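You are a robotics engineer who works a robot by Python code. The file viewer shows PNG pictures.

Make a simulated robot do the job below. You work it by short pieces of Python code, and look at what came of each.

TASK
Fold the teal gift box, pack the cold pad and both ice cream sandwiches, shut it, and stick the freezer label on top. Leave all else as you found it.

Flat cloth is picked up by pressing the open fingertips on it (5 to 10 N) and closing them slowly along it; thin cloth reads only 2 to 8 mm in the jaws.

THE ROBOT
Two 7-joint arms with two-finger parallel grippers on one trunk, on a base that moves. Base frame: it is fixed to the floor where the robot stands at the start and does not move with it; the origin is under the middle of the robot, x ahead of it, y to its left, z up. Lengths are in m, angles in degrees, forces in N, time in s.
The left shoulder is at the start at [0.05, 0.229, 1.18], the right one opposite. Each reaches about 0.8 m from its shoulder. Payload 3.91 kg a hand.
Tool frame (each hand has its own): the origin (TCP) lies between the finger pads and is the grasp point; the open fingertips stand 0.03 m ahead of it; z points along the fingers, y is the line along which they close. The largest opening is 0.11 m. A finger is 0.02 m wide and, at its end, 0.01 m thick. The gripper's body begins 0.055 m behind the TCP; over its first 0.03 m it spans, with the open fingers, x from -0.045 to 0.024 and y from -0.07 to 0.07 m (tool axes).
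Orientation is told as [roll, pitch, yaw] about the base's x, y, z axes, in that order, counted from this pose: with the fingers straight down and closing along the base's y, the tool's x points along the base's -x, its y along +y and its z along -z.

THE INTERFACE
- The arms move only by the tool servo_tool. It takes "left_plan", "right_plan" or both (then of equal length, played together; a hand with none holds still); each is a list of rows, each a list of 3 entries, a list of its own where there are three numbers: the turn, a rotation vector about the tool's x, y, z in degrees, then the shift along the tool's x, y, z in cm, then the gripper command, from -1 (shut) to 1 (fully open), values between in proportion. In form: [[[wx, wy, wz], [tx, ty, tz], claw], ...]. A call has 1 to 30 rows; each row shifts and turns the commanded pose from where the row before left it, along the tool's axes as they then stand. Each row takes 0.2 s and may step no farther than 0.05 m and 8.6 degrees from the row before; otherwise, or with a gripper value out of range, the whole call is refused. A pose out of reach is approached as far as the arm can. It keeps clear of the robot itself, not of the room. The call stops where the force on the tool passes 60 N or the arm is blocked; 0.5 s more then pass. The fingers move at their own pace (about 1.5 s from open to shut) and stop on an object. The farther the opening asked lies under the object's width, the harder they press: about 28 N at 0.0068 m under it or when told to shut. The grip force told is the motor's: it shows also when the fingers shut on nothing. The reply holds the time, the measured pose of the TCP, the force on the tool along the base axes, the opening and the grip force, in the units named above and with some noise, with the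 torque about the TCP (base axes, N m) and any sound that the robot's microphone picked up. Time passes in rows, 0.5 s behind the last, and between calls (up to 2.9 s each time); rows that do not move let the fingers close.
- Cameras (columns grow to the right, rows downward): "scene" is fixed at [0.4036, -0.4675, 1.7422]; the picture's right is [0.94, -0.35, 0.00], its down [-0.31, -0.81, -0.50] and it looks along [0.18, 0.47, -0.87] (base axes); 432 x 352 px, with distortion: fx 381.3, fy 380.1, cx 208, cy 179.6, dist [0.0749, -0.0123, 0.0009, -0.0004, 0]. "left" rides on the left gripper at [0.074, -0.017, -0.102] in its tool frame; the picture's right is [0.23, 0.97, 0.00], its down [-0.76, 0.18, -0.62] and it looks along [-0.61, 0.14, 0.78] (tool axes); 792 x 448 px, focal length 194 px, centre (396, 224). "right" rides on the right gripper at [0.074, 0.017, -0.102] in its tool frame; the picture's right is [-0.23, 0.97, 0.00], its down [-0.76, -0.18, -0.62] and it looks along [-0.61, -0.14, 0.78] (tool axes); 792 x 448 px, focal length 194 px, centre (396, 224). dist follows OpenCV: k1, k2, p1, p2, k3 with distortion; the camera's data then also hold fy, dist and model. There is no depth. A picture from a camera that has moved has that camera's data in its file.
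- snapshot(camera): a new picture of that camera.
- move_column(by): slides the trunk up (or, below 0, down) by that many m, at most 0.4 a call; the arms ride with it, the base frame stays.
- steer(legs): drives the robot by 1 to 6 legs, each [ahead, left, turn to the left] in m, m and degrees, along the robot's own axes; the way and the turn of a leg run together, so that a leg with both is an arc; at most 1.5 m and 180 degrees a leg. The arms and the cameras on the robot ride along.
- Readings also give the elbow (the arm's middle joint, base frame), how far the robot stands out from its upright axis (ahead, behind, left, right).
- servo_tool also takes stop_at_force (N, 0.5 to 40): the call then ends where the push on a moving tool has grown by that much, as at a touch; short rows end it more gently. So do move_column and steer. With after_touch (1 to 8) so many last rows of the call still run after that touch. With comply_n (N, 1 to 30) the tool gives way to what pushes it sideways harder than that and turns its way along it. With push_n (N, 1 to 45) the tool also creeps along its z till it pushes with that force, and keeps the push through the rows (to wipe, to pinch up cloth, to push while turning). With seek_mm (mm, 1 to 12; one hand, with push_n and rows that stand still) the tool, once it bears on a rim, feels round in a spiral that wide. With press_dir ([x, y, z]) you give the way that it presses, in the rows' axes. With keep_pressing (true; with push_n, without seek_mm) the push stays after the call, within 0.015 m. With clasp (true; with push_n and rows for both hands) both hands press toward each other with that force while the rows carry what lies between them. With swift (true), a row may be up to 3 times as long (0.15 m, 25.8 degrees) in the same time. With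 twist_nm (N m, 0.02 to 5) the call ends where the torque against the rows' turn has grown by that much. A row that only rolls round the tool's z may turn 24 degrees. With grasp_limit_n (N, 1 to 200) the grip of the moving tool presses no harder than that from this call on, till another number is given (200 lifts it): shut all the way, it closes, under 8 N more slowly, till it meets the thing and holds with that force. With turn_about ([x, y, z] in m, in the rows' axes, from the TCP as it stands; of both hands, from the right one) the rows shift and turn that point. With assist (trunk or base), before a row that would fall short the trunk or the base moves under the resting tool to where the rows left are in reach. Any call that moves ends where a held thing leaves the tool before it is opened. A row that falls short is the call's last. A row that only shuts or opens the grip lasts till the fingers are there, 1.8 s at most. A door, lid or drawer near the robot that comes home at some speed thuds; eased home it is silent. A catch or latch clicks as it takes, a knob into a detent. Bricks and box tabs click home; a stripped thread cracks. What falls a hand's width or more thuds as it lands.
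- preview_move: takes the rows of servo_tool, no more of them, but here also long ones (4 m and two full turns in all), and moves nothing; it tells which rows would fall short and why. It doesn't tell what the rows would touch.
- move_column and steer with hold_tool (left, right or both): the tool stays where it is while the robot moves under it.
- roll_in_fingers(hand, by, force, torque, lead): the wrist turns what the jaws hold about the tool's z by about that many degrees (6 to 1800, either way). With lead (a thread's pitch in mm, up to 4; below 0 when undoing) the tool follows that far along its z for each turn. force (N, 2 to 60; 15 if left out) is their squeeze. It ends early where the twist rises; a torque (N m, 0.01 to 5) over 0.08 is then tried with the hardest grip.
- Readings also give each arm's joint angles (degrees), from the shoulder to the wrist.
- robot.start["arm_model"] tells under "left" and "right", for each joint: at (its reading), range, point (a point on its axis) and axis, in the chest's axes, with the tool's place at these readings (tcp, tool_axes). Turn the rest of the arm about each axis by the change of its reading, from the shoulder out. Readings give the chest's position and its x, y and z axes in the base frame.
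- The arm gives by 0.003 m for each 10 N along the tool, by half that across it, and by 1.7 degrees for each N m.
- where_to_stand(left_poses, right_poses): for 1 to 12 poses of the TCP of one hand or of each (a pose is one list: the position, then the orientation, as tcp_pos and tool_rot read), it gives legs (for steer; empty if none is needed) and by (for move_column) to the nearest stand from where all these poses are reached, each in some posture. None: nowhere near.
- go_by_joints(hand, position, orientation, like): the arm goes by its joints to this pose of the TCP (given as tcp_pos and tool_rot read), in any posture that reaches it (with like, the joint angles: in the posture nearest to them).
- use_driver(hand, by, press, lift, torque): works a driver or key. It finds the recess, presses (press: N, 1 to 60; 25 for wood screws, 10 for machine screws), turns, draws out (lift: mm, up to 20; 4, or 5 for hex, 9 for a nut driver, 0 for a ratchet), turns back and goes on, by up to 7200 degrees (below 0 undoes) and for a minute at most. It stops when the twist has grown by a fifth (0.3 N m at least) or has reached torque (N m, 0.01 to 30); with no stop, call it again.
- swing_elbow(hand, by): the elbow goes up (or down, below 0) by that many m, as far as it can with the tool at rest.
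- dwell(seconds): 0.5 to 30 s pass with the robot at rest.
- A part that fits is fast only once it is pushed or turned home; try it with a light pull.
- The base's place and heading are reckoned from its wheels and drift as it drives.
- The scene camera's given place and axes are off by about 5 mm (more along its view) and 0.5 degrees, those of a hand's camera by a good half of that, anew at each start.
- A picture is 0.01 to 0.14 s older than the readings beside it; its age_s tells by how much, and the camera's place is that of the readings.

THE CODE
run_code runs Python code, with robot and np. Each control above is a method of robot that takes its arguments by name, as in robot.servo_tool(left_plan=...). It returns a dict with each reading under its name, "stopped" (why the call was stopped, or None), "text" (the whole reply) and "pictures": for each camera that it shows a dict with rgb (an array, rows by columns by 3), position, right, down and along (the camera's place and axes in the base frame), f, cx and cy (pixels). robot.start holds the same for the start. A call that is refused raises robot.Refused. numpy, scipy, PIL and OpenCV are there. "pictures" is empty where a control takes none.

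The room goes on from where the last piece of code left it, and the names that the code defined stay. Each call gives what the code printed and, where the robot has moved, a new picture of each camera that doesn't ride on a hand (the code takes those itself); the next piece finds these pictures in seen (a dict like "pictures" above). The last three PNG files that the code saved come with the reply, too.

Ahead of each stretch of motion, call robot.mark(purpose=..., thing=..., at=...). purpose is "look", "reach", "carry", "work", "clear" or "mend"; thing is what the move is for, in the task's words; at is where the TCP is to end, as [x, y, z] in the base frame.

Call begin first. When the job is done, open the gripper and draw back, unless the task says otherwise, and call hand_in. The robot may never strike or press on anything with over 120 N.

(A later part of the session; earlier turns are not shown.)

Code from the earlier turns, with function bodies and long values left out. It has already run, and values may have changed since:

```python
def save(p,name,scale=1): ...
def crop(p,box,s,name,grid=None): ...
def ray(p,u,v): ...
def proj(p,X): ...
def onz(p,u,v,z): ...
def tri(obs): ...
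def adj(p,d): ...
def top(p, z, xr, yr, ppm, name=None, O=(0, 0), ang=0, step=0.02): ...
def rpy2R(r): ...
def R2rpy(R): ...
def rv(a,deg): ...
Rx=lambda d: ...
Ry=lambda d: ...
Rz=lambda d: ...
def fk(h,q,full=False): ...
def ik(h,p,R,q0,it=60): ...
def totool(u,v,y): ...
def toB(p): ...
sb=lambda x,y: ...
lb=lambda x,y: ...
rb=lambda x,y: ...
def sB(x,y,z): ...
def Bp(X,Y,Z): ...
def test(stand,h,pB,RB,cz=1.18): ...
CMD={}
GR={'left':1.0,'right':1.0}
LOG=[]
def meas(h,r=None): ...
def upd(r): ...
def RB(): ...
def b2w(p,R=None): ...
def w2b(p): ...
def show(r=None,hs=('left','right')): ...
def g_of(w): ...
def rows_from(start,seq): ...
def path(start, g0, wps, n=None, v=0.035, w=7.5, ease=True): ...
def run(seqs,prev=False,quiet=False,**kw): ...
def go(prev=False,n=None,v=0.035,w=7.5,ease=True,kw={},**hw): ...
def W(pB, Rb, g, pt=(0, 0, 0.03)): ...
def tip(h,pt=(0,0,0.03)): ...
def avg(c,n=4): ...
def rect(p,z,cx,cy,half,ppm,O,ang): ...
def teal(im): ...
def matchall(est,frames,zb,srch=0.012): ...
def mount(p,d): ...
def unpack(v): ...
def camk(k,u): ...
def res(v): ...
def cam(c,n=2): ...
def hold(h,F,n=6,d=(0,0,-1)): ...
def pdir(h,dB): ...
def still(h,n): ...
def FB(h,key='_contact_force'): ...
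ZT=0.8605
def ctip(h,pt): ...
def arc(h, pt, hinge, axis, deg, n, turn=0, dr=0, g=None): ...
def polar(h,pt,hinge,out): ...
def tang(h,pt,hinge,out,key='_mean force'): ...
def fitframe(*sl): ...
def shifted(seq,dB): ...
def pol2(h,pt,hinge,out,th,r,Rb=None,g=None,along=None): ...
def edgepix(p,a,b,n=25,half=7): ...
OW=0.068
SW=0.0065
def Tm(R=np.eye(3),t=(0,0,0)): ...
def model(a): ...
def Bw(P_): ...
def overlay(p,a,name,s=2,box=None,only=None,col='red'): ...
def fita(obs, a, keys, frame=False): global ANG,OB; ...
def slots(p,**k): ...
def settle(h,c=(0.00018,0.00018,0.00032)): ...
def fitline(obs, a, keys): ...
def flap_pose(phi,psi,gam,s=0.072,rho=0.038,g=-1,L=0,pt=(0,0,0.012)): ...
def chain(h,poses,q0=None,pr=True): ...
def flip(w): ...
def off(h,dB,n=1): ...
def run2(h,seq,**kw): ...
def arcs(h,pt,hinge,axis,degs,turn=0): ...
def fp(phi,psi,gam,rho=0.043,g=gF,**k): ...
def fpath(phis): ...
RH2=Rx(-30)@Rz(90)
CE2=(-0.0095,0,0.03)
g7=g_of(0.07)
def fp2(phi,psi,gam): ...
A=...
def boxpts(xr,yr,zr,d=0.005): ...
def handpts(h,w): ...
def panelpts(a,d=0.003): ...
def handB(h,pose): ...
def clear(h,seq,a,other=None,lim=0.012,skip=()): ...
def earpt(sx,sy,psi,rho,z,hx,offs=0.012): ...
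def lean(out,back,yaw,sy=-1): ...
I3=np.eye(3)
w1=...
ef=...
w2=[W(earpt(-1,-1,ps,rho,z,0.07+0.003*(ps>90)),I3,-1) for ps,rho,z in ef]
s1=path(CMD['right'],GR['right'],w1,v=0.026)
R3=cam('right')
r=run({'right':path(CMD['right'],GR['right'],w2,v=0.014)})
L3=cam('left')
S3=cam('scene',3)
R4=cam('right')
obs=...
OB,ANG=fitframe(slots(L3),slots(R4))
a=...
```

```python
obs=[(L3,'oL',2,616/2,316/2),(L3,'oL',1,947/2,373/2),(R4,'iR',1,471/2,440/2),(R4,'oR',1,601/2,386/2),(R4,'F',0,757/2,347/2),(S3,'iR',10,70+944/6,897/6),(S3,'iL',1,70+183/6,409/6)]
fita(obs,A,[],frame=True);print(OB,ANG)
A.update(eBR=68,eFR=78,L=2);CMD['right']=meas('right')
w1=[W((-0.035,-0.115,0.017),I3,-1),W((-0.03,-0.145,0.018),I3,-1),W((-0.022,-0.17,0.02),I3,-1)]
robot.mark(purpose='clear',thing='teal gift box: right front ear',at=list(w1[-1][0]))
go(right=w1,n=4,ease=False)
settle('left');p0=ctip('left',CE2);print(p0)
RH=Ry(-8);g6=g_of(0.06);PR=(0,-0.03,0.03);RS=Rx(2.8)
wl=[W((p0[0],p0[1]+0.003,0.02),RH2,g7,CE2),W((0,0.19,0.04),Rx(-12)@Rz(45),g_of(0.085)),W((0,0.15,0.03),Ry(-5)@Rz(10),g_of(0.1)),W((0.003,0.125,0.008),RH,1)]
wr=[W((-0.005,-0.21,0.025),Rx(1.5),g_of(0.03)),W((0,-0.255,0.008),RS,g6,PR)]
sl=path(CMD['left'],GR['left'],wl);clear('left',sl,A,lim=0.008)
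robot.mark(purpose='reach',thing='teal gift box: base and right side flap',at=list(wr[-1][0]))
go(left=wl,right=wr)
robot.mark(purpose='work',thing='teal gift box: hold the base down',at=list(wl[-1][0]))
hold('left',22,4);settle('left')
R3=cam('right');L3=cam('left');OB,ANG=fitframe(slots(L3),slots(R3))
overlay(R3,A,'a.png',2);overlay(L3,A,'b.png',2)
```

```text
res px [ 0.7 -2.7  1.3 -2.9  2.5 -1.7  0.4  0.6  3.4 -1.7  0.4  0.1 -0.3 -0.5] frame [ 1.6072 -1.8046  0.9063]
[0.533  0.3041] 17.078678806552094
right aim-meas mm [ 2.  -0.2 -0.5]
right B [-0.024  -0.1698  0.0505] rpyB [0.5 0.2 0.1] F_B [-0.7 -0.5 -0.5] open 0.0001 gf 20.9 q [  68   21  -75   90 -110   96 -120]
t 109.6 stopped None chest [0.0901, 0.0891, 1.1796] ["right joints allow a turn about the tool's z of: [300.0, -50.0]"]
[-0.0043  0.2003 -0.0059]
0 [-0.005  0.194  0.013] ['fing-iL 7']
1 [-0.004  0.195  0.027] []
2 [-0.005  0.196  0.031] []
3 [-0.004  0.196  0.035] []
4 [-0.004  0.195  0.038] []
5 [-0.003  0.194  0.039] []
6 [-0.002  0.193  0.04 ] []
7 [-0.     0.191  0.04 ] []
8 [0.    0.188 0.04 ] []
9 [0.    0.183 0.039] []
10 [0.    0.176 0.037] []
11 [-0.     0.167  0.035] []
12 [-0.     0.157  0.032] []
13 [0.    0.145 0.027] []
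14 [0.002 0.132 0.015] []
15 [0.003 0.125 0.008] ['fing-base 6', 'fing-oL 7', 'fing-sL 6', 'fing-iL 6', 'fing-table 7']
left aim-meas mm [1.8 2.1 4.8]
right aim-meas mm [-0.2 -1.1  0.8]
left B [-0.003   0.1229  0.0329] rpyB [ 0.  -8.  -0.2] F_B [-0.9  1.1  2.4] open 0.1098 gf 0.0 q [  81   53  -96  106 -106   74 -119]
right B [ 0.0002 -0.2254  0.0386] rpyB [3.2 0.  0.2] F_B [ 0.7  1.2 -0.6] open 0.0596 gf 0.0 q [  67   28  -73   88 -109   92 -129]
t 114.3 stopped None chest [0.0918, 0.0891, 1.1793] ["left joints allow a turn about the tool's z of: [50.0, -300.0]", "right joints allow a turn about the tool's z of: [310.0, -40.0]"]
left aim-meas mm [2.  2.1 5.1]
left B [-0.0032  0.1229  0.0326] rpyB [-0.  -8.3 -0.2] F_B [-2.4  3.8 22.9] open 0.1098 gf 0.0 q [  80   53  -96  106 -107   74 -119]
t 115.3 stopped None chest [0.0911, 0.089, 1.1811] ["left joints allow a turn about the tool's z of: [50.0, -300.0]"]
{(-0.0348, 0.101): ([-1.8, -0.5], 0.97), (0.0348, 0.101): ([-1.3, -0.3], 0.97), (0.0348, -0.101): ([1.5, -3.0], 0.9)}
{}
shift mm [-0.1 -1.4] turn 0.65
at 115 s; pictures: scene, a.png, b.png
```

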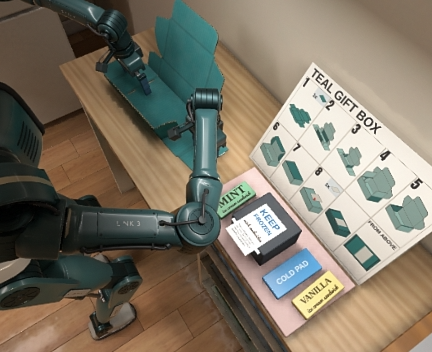

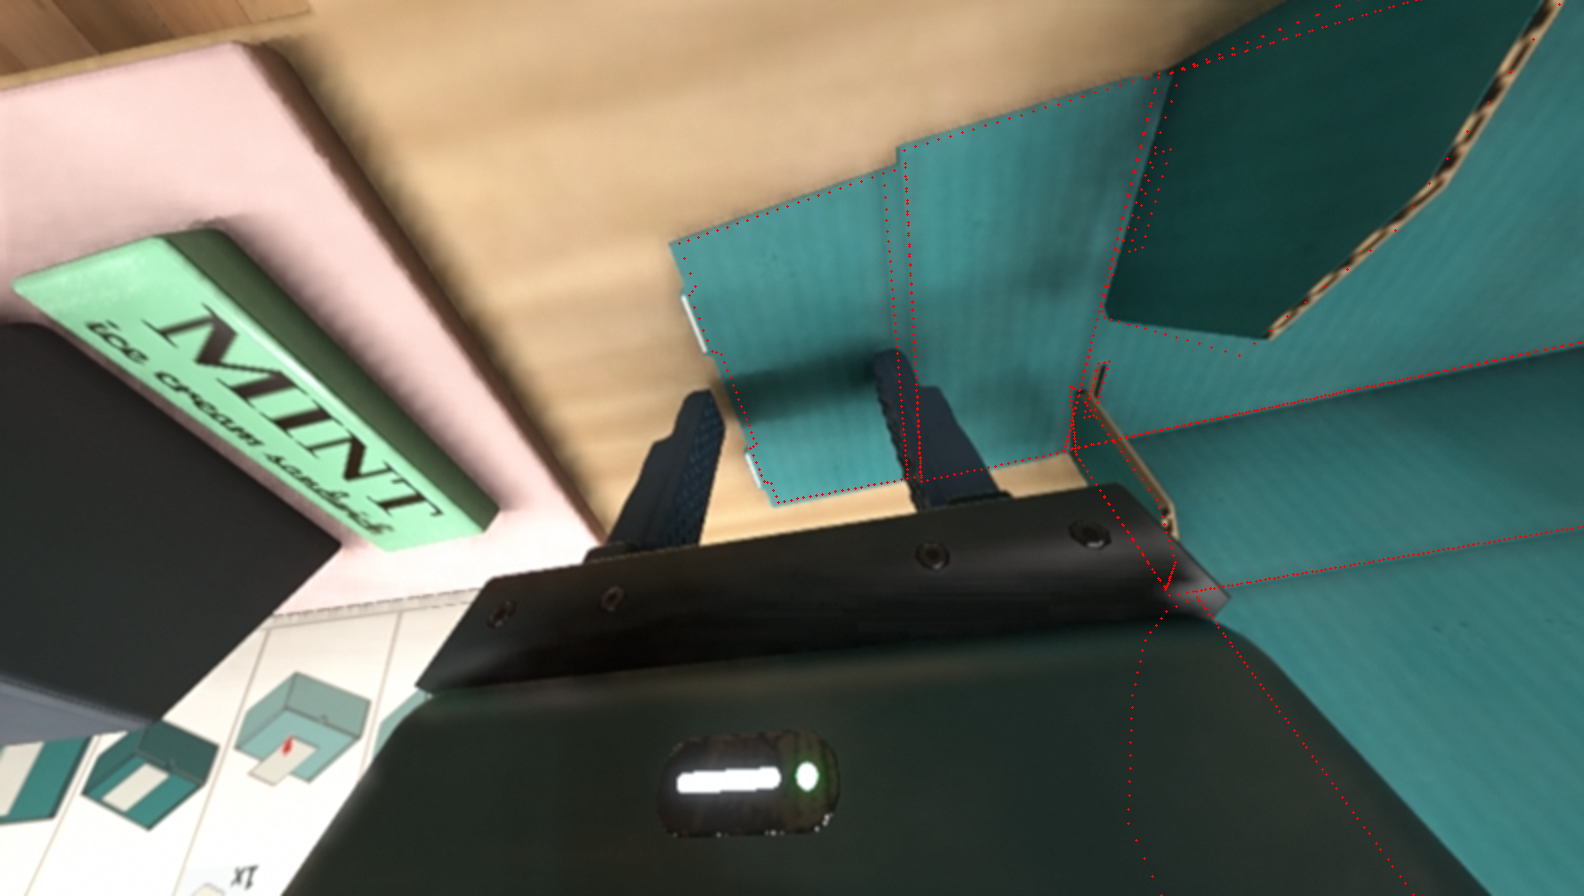

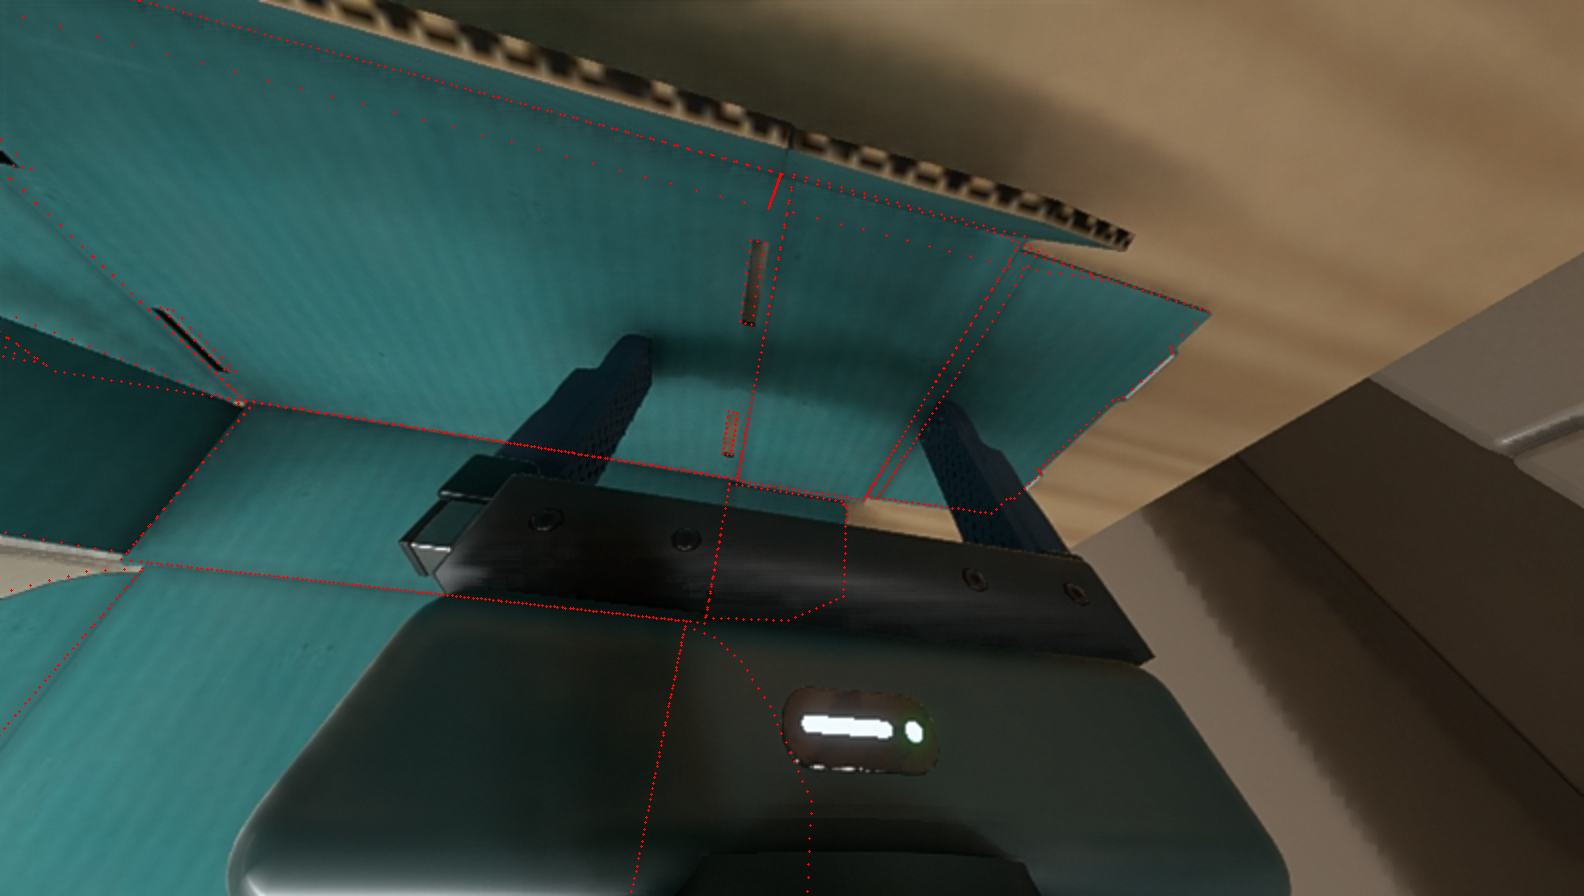

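```python
A=fita([(L3,'eFL',3,1129/2,243/2),(L3,'F',2,791/2,135/2),(R3,'eFR',3,1270/2,337/2),(R3,'eFR',2,1440/2,182/2),(R3,'eBR',4,1092/2,392/2),(R3,'eBR',3,1172/2,515/2)],A,['F','eFR','eBR']);print(A)
top(R3,ZT+0.0018,(-0.08,0.08),(-0.28,-0.08),5000,'b.png',OB,ANG,step=0.01);print(tip('right',PR))
```

```text
res px [-2.6  2.1 -5.2 -0.6 -0.9 -0.1  1.1 -1.9 -3.9 -3.7 -0.9 -9.7] frame []
{'F': 75.0, 'B': 72.8, 'L': 2, 'fR': 5.3, 'eBR': 70.8, 'eFR': 75.7}
[-0.0051 -0.252   0.0074]
at 115 s; pictures: b.png
```

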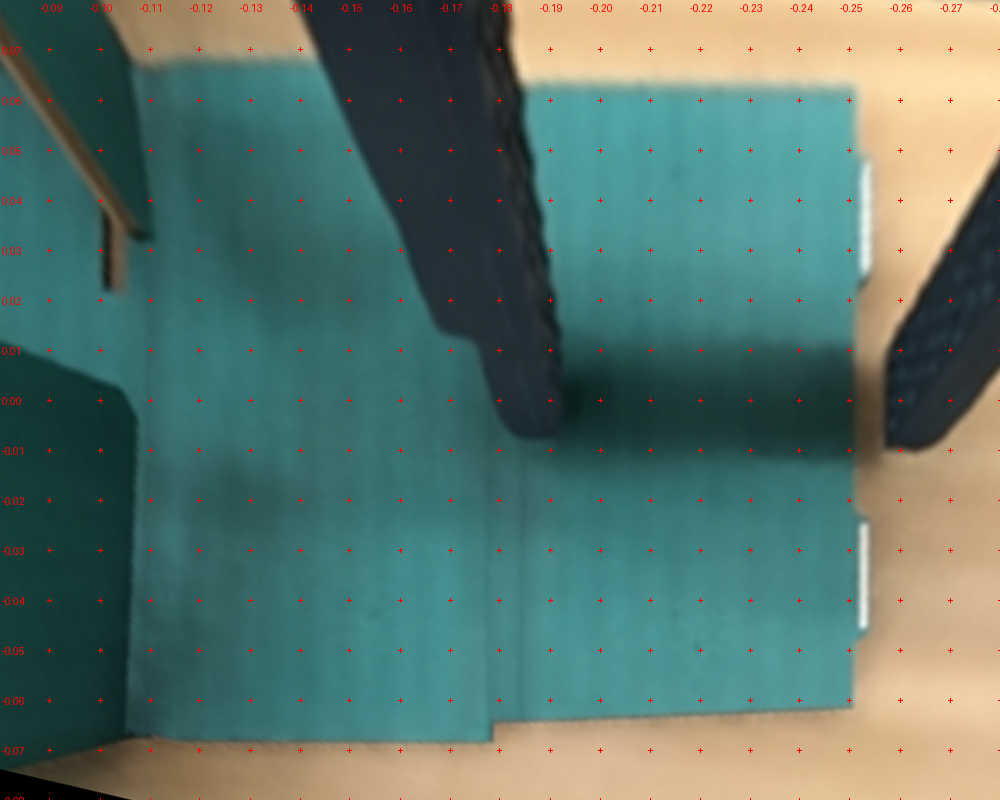

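```python
CMD['right']=meas('right');RS=Rx(2.8)
robot.mark(purpose='work',thing='teal gift box: raise the right side wall',at=list(W((0,-0.125,0.138),RS,g6,PR)[0]))
s=[W((-0.002,-0.254,0.004),RS,g6,PR),W((-0.001,-0.2535,0.002),RS,g6,PR)]
run2('right',s+[s[-1]],push_n=3,press_dir=pdir('right',(0,0,-1)));print(tip('right',PR))
run2('right',still('right',4),push_n=6,press_dir=pdir('right',(0,1,0)));print(tip('right',PR))
HS=np.array([0,-0.1095,0.001])
seq,d=arcs('right',PR,HS,(-1,0,0),[0.7,1.6,2.8,4.4,6.4,9,12,15,18,21])
run2('right',seq+[seq[-1]]*1,push_n=4.5,press_dir=pdir('right',d))
th=polar('right',PR,HS,(0,-1,0));print(th,tip('right',PR),tang('right',PR,HS,(0,-1,0),'_contact_force'),FB('left'))
R3=cam('right');overlay(R3,dict(A,oR=th[0]),'a.png',2)
```

```text
right aim-meas mm [-1.6  0.5  2.1]
right B [ 0.0006 -0.2255  0.0313] rpyB [ 2.5  0.2 -0. ] F_B [ 0.2 -0.1  0.4] open 0.0596 gf 0.0 q [  67   27  -74   86 -109   91 -130]
t 116.2 stopped None chest [0.0912, 0.089, 1.181] ["right joints allow a turn about the tool's z of: [320.0, -40.0]"]
[ 0.0005 -0.2542  0.    ]
right aim-meas mm [ 0.6 -5.6  0.1]
right B [-0.     -0.2199  0.0312] rpyB [ 2.2  0.2 -0.2] F_B [-1.2 -4.4  1.7] open 0.0601 gf 1.3 q [  67   26  -74   85 -109   91 -130]
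t 117.2 stopped None chest [0.0911, 0.0886, 1.181] ["right joints allow a turn about the tool's z of: [320.0, -40.0]"]
[-0.0002 -0.2488  0.0001]
right aim-meas mm [ 0.1 -2.3 -0.8]
right B [ 0.0001 -0.2082  0.0812] rpyB [ 2.5  0.3 -0.1] F_B [ 0.5  0.3 -0.3] open 0.0591 gf 0.1 q [  71   25  -72   87 -106   96 -127]
t 119.7 stopped None chest [0.0912, 0.089, 1.181] ["right joints allow a turn about the tool's z of: [310.0, -40.0]"]
(21.0, 0.1364) [-0.0002 -0.2369  0.0499] radial -0.35 tangential 0.19 [-0.83  2.99 21.5 ]
at 120 s; pictures: scene, a.png
```

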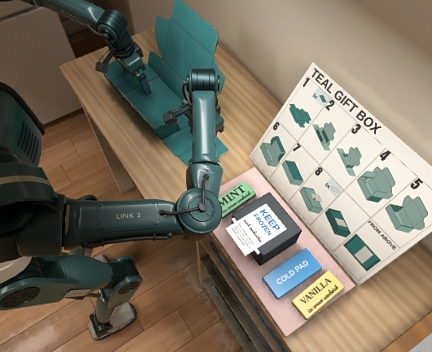

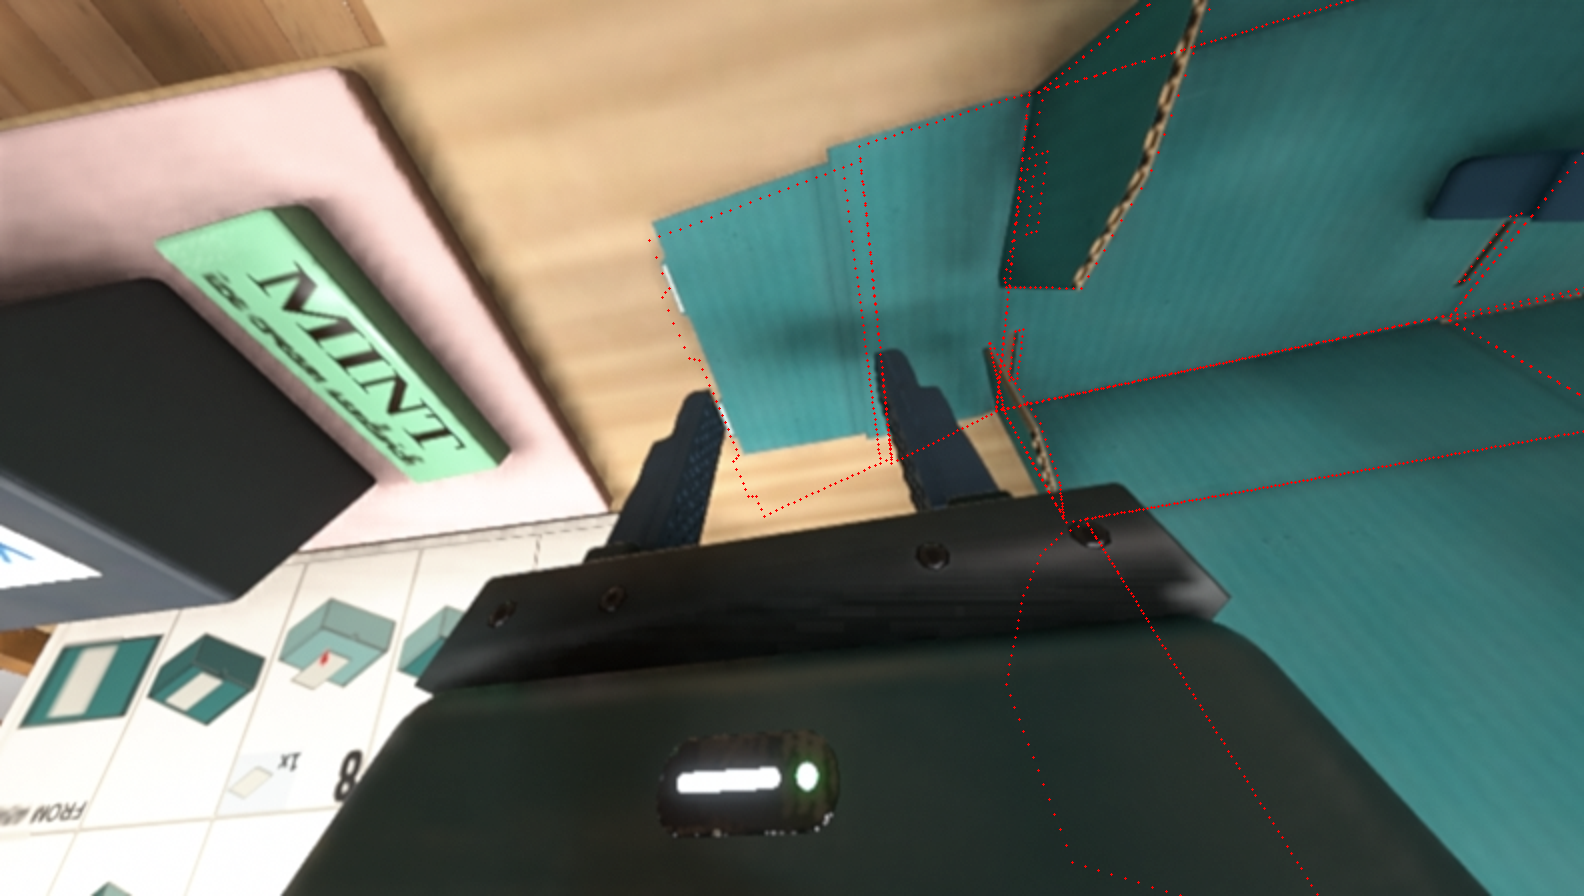

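```python
robot.mark(purpose='mend',thing='teal gift box: end of the right side flap',at=list(W((0,-0.252,0.0),RS,g6,PR)[0]))
CMD['right']=meas('right')
go(right=[W((0,-0.253,0.022),RS,g6,PR),W((0,-0.2555,0.003),RS,g6,PR)],n=4);print(tip('right',PR))
run2('right',still('right',3),push_n=3,press_dir=pdir('right',(0,0,-1)));print(tip('right',PR))
robot.mark(purpose='work',thing='teal gift box: raise the right side wall',at=list(W((0,-0.125,0.138),RS,g6,PR)[0]))
run2('right',still('right',6),push_n=7.5,press_dir=pdir('right',(0,1,0)));print(tip('right',PR))
seq,d=arcs('right',PR,HS,(-1,0,0),[0.6,1.4,2.4,3.6,5,6.5,8,9])
run2('right',seq,push_n=7.5,press_dir=pdir('right',d))
th=polar('right',PR,HS,(0,-1,0));print(th,tip('right',PR),tang('right',PR,HS,(0,-1,0),'_contact_force'),FB('left'))
R3=cam('right');overlay(R3,dict(A,oR=th[0]),'a.png',2)
```

```text
right aim-meas mm [-0.6  0.6  0.3]
right B [ 0.0006 -0.2276  0.0341] rpyB [ 2.8 -0.2 -0. ] F_B [0.2 0.4 0.7] open 0.0591 gf 0.0 q [  67   28  -74   86 -109   91 -130]
t 121.5 stopped None chest [0.0912, 0.089, 1.181] ["right joints allow a turn about the tool's z of: [320.0, -40.0]"]
[ 0.0007 -0.2561  0.0027]
right aim-meas mm [-1.8 -0.5  4. ]
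right B [ 0.0018 -0.2265  0.0304] rpyB [ 2.8 -0.3 -0.1] F_B [ 0.7 -0.7  2.7] open 0.0596 gf 0.3 q [  67   28  -74   86 -109   90 -130]
t 122.3 stopped None chest [0.0911, 0.089, 1.181] ["right joints allow a turn about the tool's z of: [320.0, -40.0]"]
[ 0.0019 -0.255  -0.001 ]
right aim-meas mm [ 1.  -4.9 -1.6]
right B [ 0.0007 -0.2214  0.0311] rpyB [ 2.3 -0.1 -0.1] F_B [ 0.6 -3.4  3.4] open 0.0596 gf 1.1 q [  67   27  -75   86 -109   91 -130]
t 123.8 stopped None chest [0.0911, 0.0888, 1.181] ["right joints allow a turn about the tool's z of: [320.0, -40.0]"]
[ 0.0007 -0.2502 -0.0001]
right aim-meas mm [-0.2 -0.6  2.6]
right B [ 0.0008 -0.2188  0.0493] rpyB [ 2.3 -0.2 -0.2] F_B [-0.2 -5.3 -1. ] open 0.0607 gf 3.5 q [  69   26  -74   86 -108   93 -128]
t 125.8 stopped None chest [0.0913, 0.0885, 1.181] ["right joints allow a turn about the tool's z of: [310.0, -40.0]"]
(7.1, 0.1392) [ 0.0008 -0.2476  0.0181] radial 5.12 tangential 1.64 [-2.01  3.9  21.2 ]
at 126 s; pictures: scene, a.png
```

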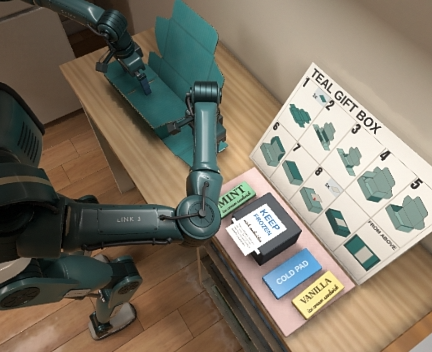

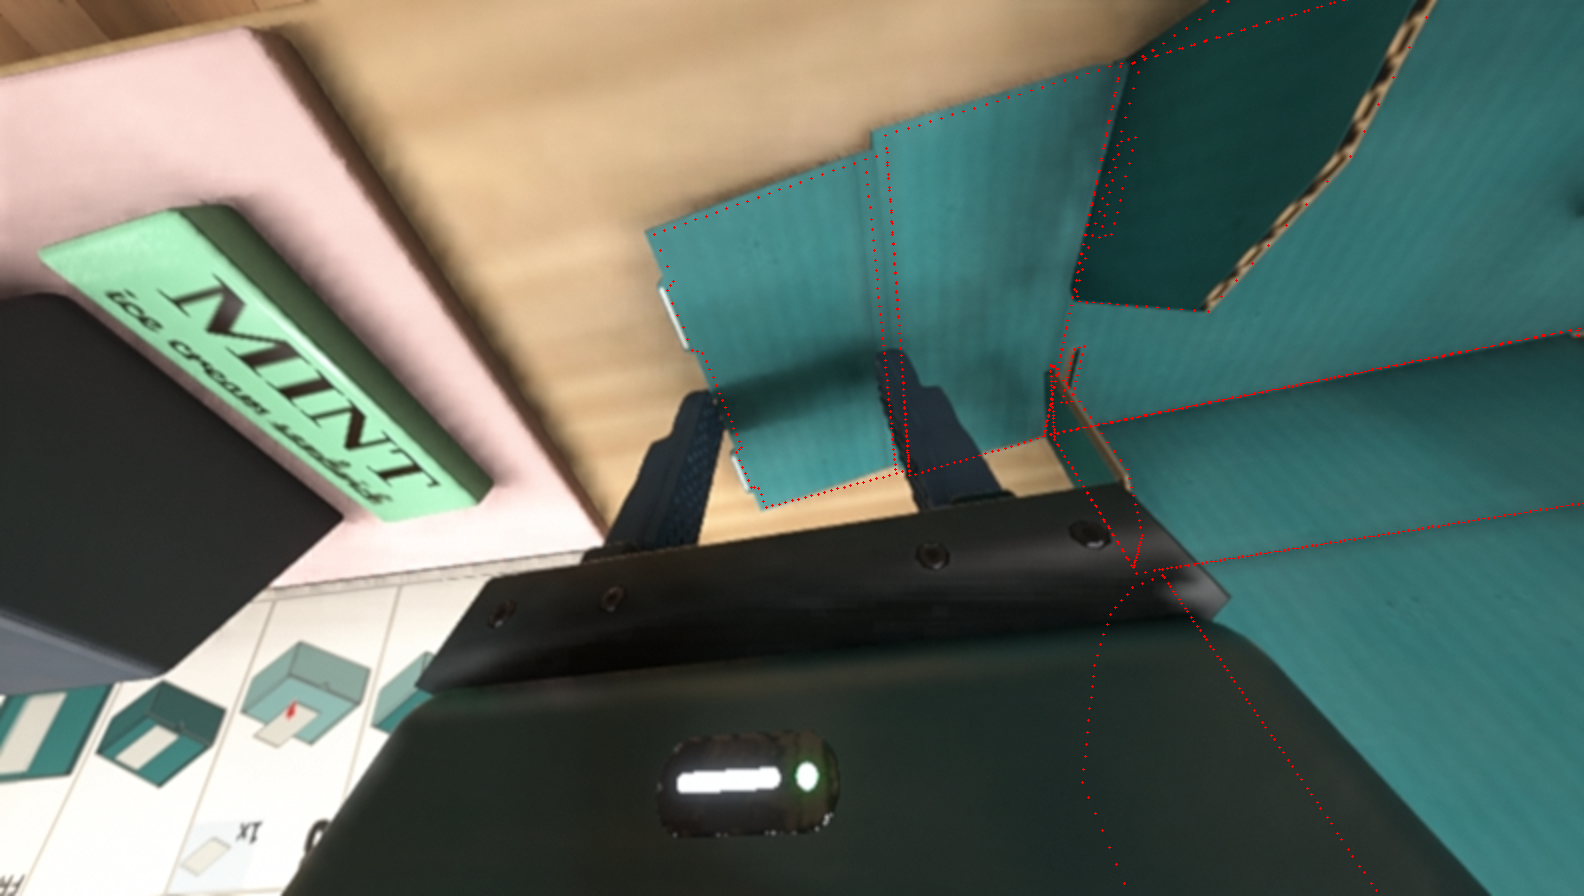

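```python
c0=ctip('right',PR)-HS;r0=np.hypot(c0[1],c0[2]);t0=np.degrees(np.arctan2(c0[2],-c0[1]));print(r0,t0)
ths=t0+np.array([1.5,3.5,6,9,12,15.5,19,22.5,26,29,31,31,31]);rs=r0-0.0032*np.clip((ths-t0)/9,0,1)
seq=[pol2('right',PR,HS,(0,-1,0),t,r_) for t,r_ in zip(ths,rs)]
run2('right',seq)
th=polar('right',PR,HS,(0,-1,0));print(th,tip('right',PR),tang('right',PR,HS,(0,-1,0)),FB('left'))
R3=cam('right');overlay(R3,dict(A,oR=th[0]-10,sR=10,iR=10),'a.png',2)
```

```text
0.1382559029348495 7.234400682040582
right aim-meas mm [-0.5 -2.9 -3.3]
right B [ 0.0013 -0.1839  0.1191] rpyB [ 3.  -0.2 -0. ] F_B [ 0.5  0.3 -0.6] open 0.0594 gf 0.2 q [  75   22  -72   87 -103   99 -124]
t 128.6 stopped None chest [0.0912, 0.089, 1.181] ["right joints allow a turn about the tool's z of: [300.0, -50.0]"]
(40.1, 0.1344) [ 0.0014 -0.2123  0.0876] radial 0.12 tangential 0.02 [-2.03  2.85 21.5 ]
at 129 s; pictures: scene, a.png
```

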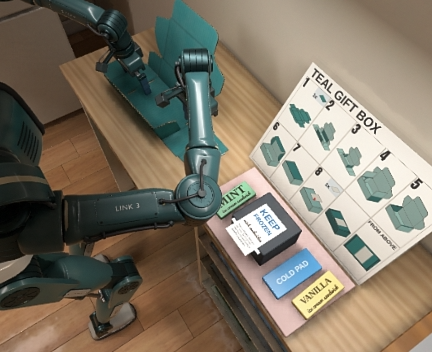

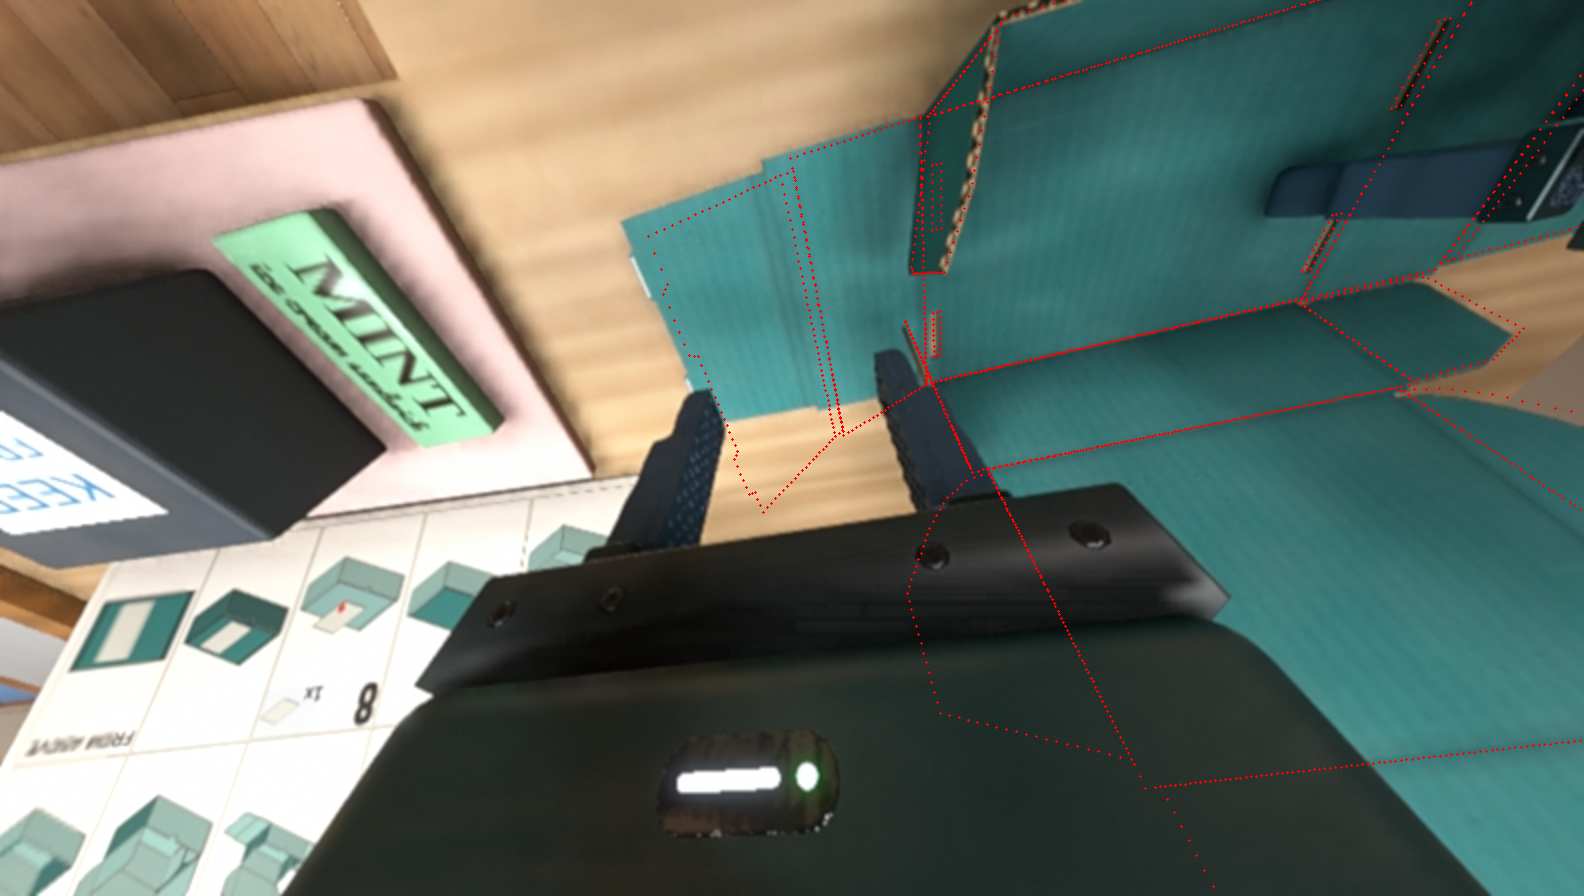

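```python
a=fita([(R3,'iR',1,621/2,221/2),(R3,'oR',1,762/2,160/2),(R3,'oR',2,819/2,411/2)],dict(A,oR=1,iR=3),['oR','iR']);print(a)
top(R3,ZT+0.0018,(-0.08,0.08),(-0.28,-0.08),5000,'b.png',OB,ANG,step=0.01)
```

```text
res px [ 1.   1.6  2.8  1.3  1.9 -0.7] frame []
{'F': 75.0, 'B': 72.8, 'L': 2, 'fR': 5.3, 'eBR': 70.8, 'eFR': 75.7, 'oR': 1.6, 'iR': 3.1}
at 129 s; pictures: b.png
```

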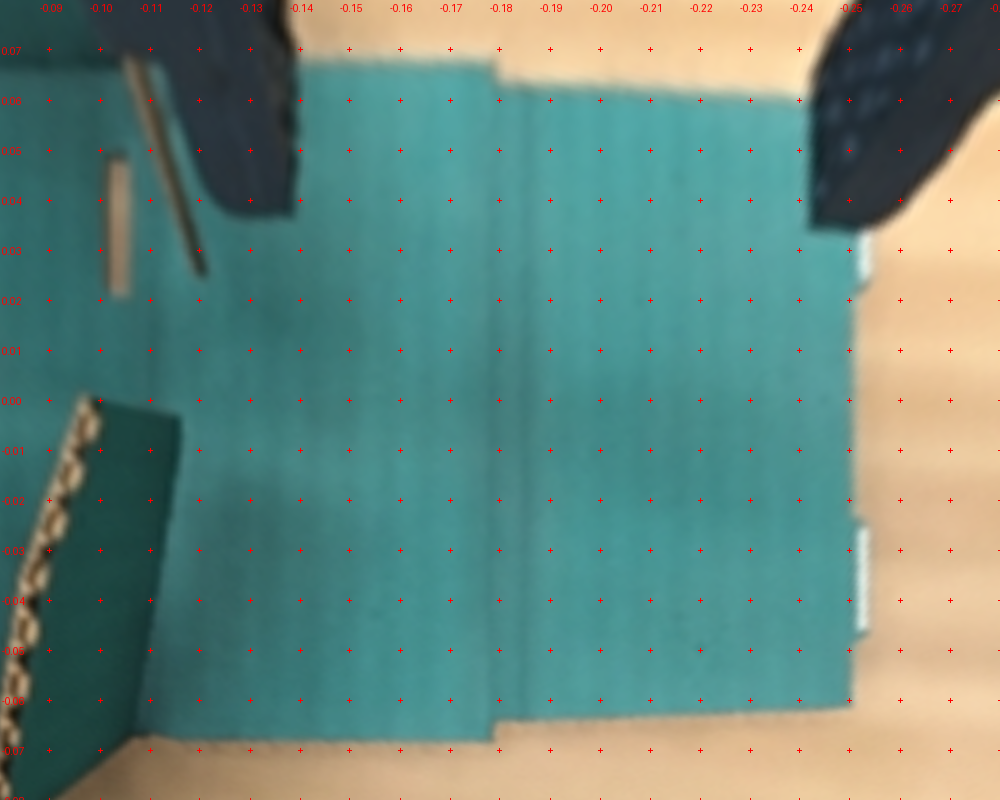

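```python
robot.mark(purpose='mend',thing='teal gift box: end of the right side flap',at=list(W((0,-0.252,0.0),RS,g6,PR)[0]))
CMD['right']=meas('right')
go(right=[W((0,-0.248,0.04),RS,g6,PR),W((0,-0.2555,0.003),RS,g6,PR)],n=5);print(tip('right',PR))
run2('right',still('right',3),push_n=3,press_dir=pdir('right',(0,0,-1)));print(tip('right',PR))
robot.mark(purpose='work',thing='teal gift box: fold the right inner wall up',at=list(W((0,-0.184,0.066),RS,g6,PR)[0]))
run2('right',still('right',6),push_n=9,press_dir=pdir('right',(0,1,0)));print(tip('right',PR))
HI=np.array([0,tip('right',PR)[1]+0.0665,0.001])
seq,d=arcs('right',PR,HI,(-1,0,0),[1.5,3.5,6,9,13,17,21,25,29,32])
run2('right',seq+[seq[-1]],push_n=9,press_dir=pdir('right',d))
th=polar('right',PR,HI,(0,-1,0));print(th,tip('right',PR),tang('right',PR,HI,(0,-1,0),'_contact_force'))
if np.linalg.norm(FB('right'))>3:
    seq,d=arcs('right',PR,HI,(-1,0,0),[3.5,8,12.5,17,21.5,26,30,33])
    run2('right',seq+[seq[-1]],push_n=9,press_dir=pdir('right',d))
    th=polar('right',PR,HI,(0,-1,0));print(th,tip('right',PR),tang('right',PR,HI,(0,-1,0),'_contact_force'))
R3=cam('right');overlay(R3,dict(A,iR=th[0]),'a.png',2)
```

```text
right aim-meas mm [1.  1.1 1.9]
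right B [-0.001  -0.2281  0.0325] rpyB [ 2.5  0.  -0. ] F_B [ 0.4 -0.7 -0.7] open 0.0594 gf 0.0 q [  68   28  -74   86 -108   91 -130]
t 130.0 stopped None chest [0.0908, 0.0897, 1.1777] ["right joints allow a turn about the tool's z of: [320.0, -40.0]"]
[-0.0011 -0.2568  0.0012]
right aim-meas mm [1.2 1.4 3.8]
right B [-0.0012 -0.2284  0.0306] rpyB [ 2.5  0.  -0. ] F_B [-1.  -0.3  1.7] open 0.0594 gf 0.0 q [  67   28  -75   86 -108   91 -130]
t 130.8 stopped None chest [0.0907, 0.0897, 1.1777] ["right joints allow a turn about the tool's z of: [320.0, -40.0]"]
[-0.0012 -0.257  -0.0007]
right aim-meas mm [ 0.2 -8.3 -0.5]
right B [-0.0013 -0.22    0.0306] rpyB [ 2.2  0.1 -0.2] F_B [-1.8 -8.5  5. ] open 0.0597 gf 0.6 q [  68   27  -75   86 -109   91 -129]
t 132.2 stopped None chest [0.0901, 0.0885, 1.1762] ["right joints allow a turn about the tool's z of: [320.0, -40.0]"]
[-0.0014 -0.2488 -0.0005]
right aim-meas mm [0.2 0.  0.3]
right B [-0.0011 -0.2103  0.0636] rpyB [ 1.8  0.1 -0.4] F_B [ 0.4 -7.7  2.1] open 0.0608 gf 3.9 q [  71   26  -74   87 -107   95 -127]
t 134.6 stopped None chest [0.0901, 0.0886, 1.1762] ["right joints allow a turn about the tool's z of: [310.0, -40.0]"]
(29.1, 0.0652) [-0.0014 -0.2393  0.0327] radial 7.73 tangential 1.90
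right aim-meas mm [-0.3  2.2 -3.6]
right B [-0.0009 -0.1852  0.0918] rpyB [ 1.8 -0.1 -0.3] F_B [ 1.1 -5.   4.9] open 0.0601 gf 2.7 q [  74   22  -73   86 -105   98 -124]
t 136.6 stopped None chest [0.09, 0.0888, 1.1762] ["right joints allow a turn about the tool's z of: [300.0, -50.0]"]
(61.9, 0.0679) [-0.001  -0.2143  0.0609] radial 6.67 tangential 2.09
at 137 s; pictures: scene, a.png
```

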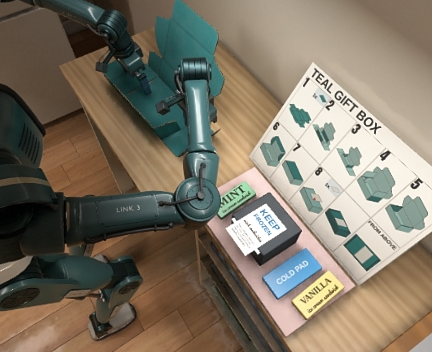

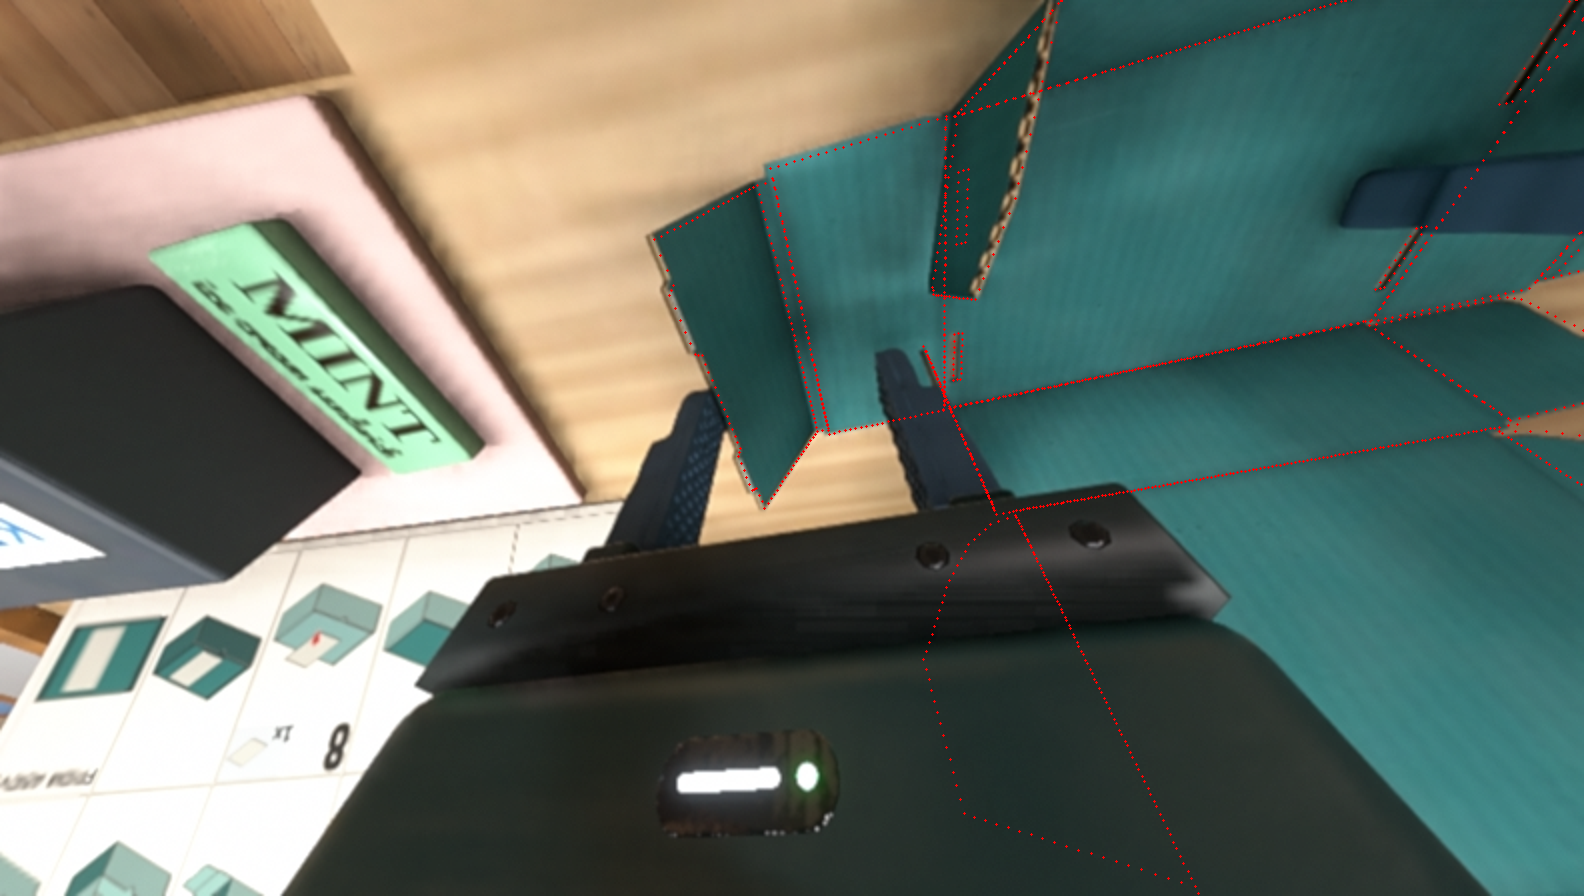

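```python
seq,d=arcs('right',PR,HI,(-1,0,0),[4,9,14,19,24,29,34,38])
run2('right',seq+[seq[-1]],push_n=9,press_dir=pdir('right',d))
th=polar('right',PR,HI,(0,-1,0));print(th,tip('right',PR),tang('right',PR,HI,(0,-1,0),'_contact_force'))
R3=cam('right');overlay(R3,dict(A,iR=th[0]),'a.png',4,(280,40,580,280))
```

```text
right aim-meas mm [-0.7 -3.5  0.4]
right B [-0.0004 -0.1384  0.0966] rpyB [ 2.3 -0.1  0.1] F_B [2.  0.2 5.7] open 0.0596 gf 0.0 q [  75   15  -74   83 -105   98 -121]
t 138.7 stopped None chest [0.0897, 0.0895, 1.1765] ["right joints allow a turn about the tool's z of: [300.0, -50.0]"]
(103.2, 0.0662) [-0.0003 -0.1671  0.0654] radial 5.60 tangential 1.10
at 139 s; pictures: scene, a.png
```

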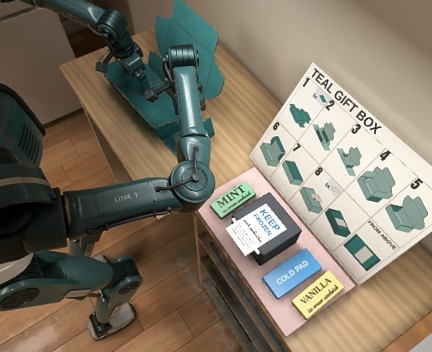

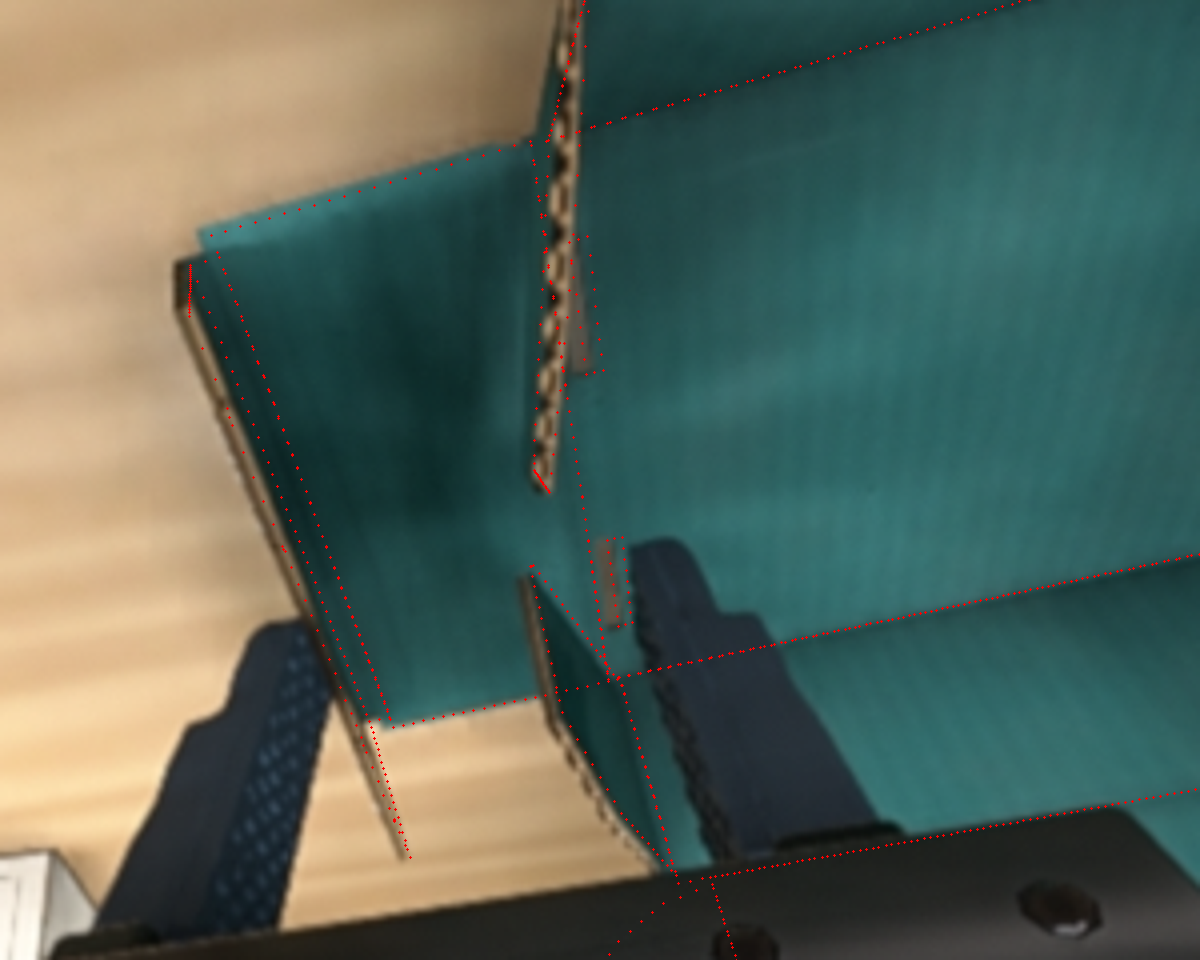

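```python
IC=(0,0.036,0.026)
def chainpt(sy,o,psi,rho,s=None,offs=0.005,y0=0.109):
    s=0.15*psi if s is None else s;e=lambda t:np.array([0,sy*np.cos(np.radians(t)),np.sin(np.radians(t))])
    return np.array([0,sy*y0,0.001])+OW*e(o)+SW*e(o+s)+rho*e(o+psi)+offs*e(o+psi-90)
t0=tip('right',PR)
wr=[W((0,t0[1]-0.004,0.079),RS,g6,PR),W((0,-0.2,0.078),I3,g6,IC),W((0,-0.24,0.06),I3,g6,IC),W((0,-0.241,0.034),I3,g6,IC)]
robot.mark(purpose='reach',thing='teal gift box: behind the right inner wall',at=list(wr[-1][0]))
go(right=wr,v=0.03)
R3=cam('right');overlay(R3,dict(A,iR=50),'a.png',2);print(tip('right',IC))
```

```text
right aim-meas mm [ 0.  -0.3  2.3]
right B [-0.     -0.2767  0.0577] rpyB [ 0.7  0.2 -0. ] F_B [-0.4 -0.1 -0.5] open 0.0596 gf 0.1 q [  71   34  -74   89 -105   94 -134]
t 140.8 stopped None chest [0.0899, 0.0895, 1.1765] ["right joints allow a turn about the tool's z of: [310.0, -40.0]"]
[-0.0001 -0.2404  0.0321]
at 141 s; pictures: scene, a.png
```

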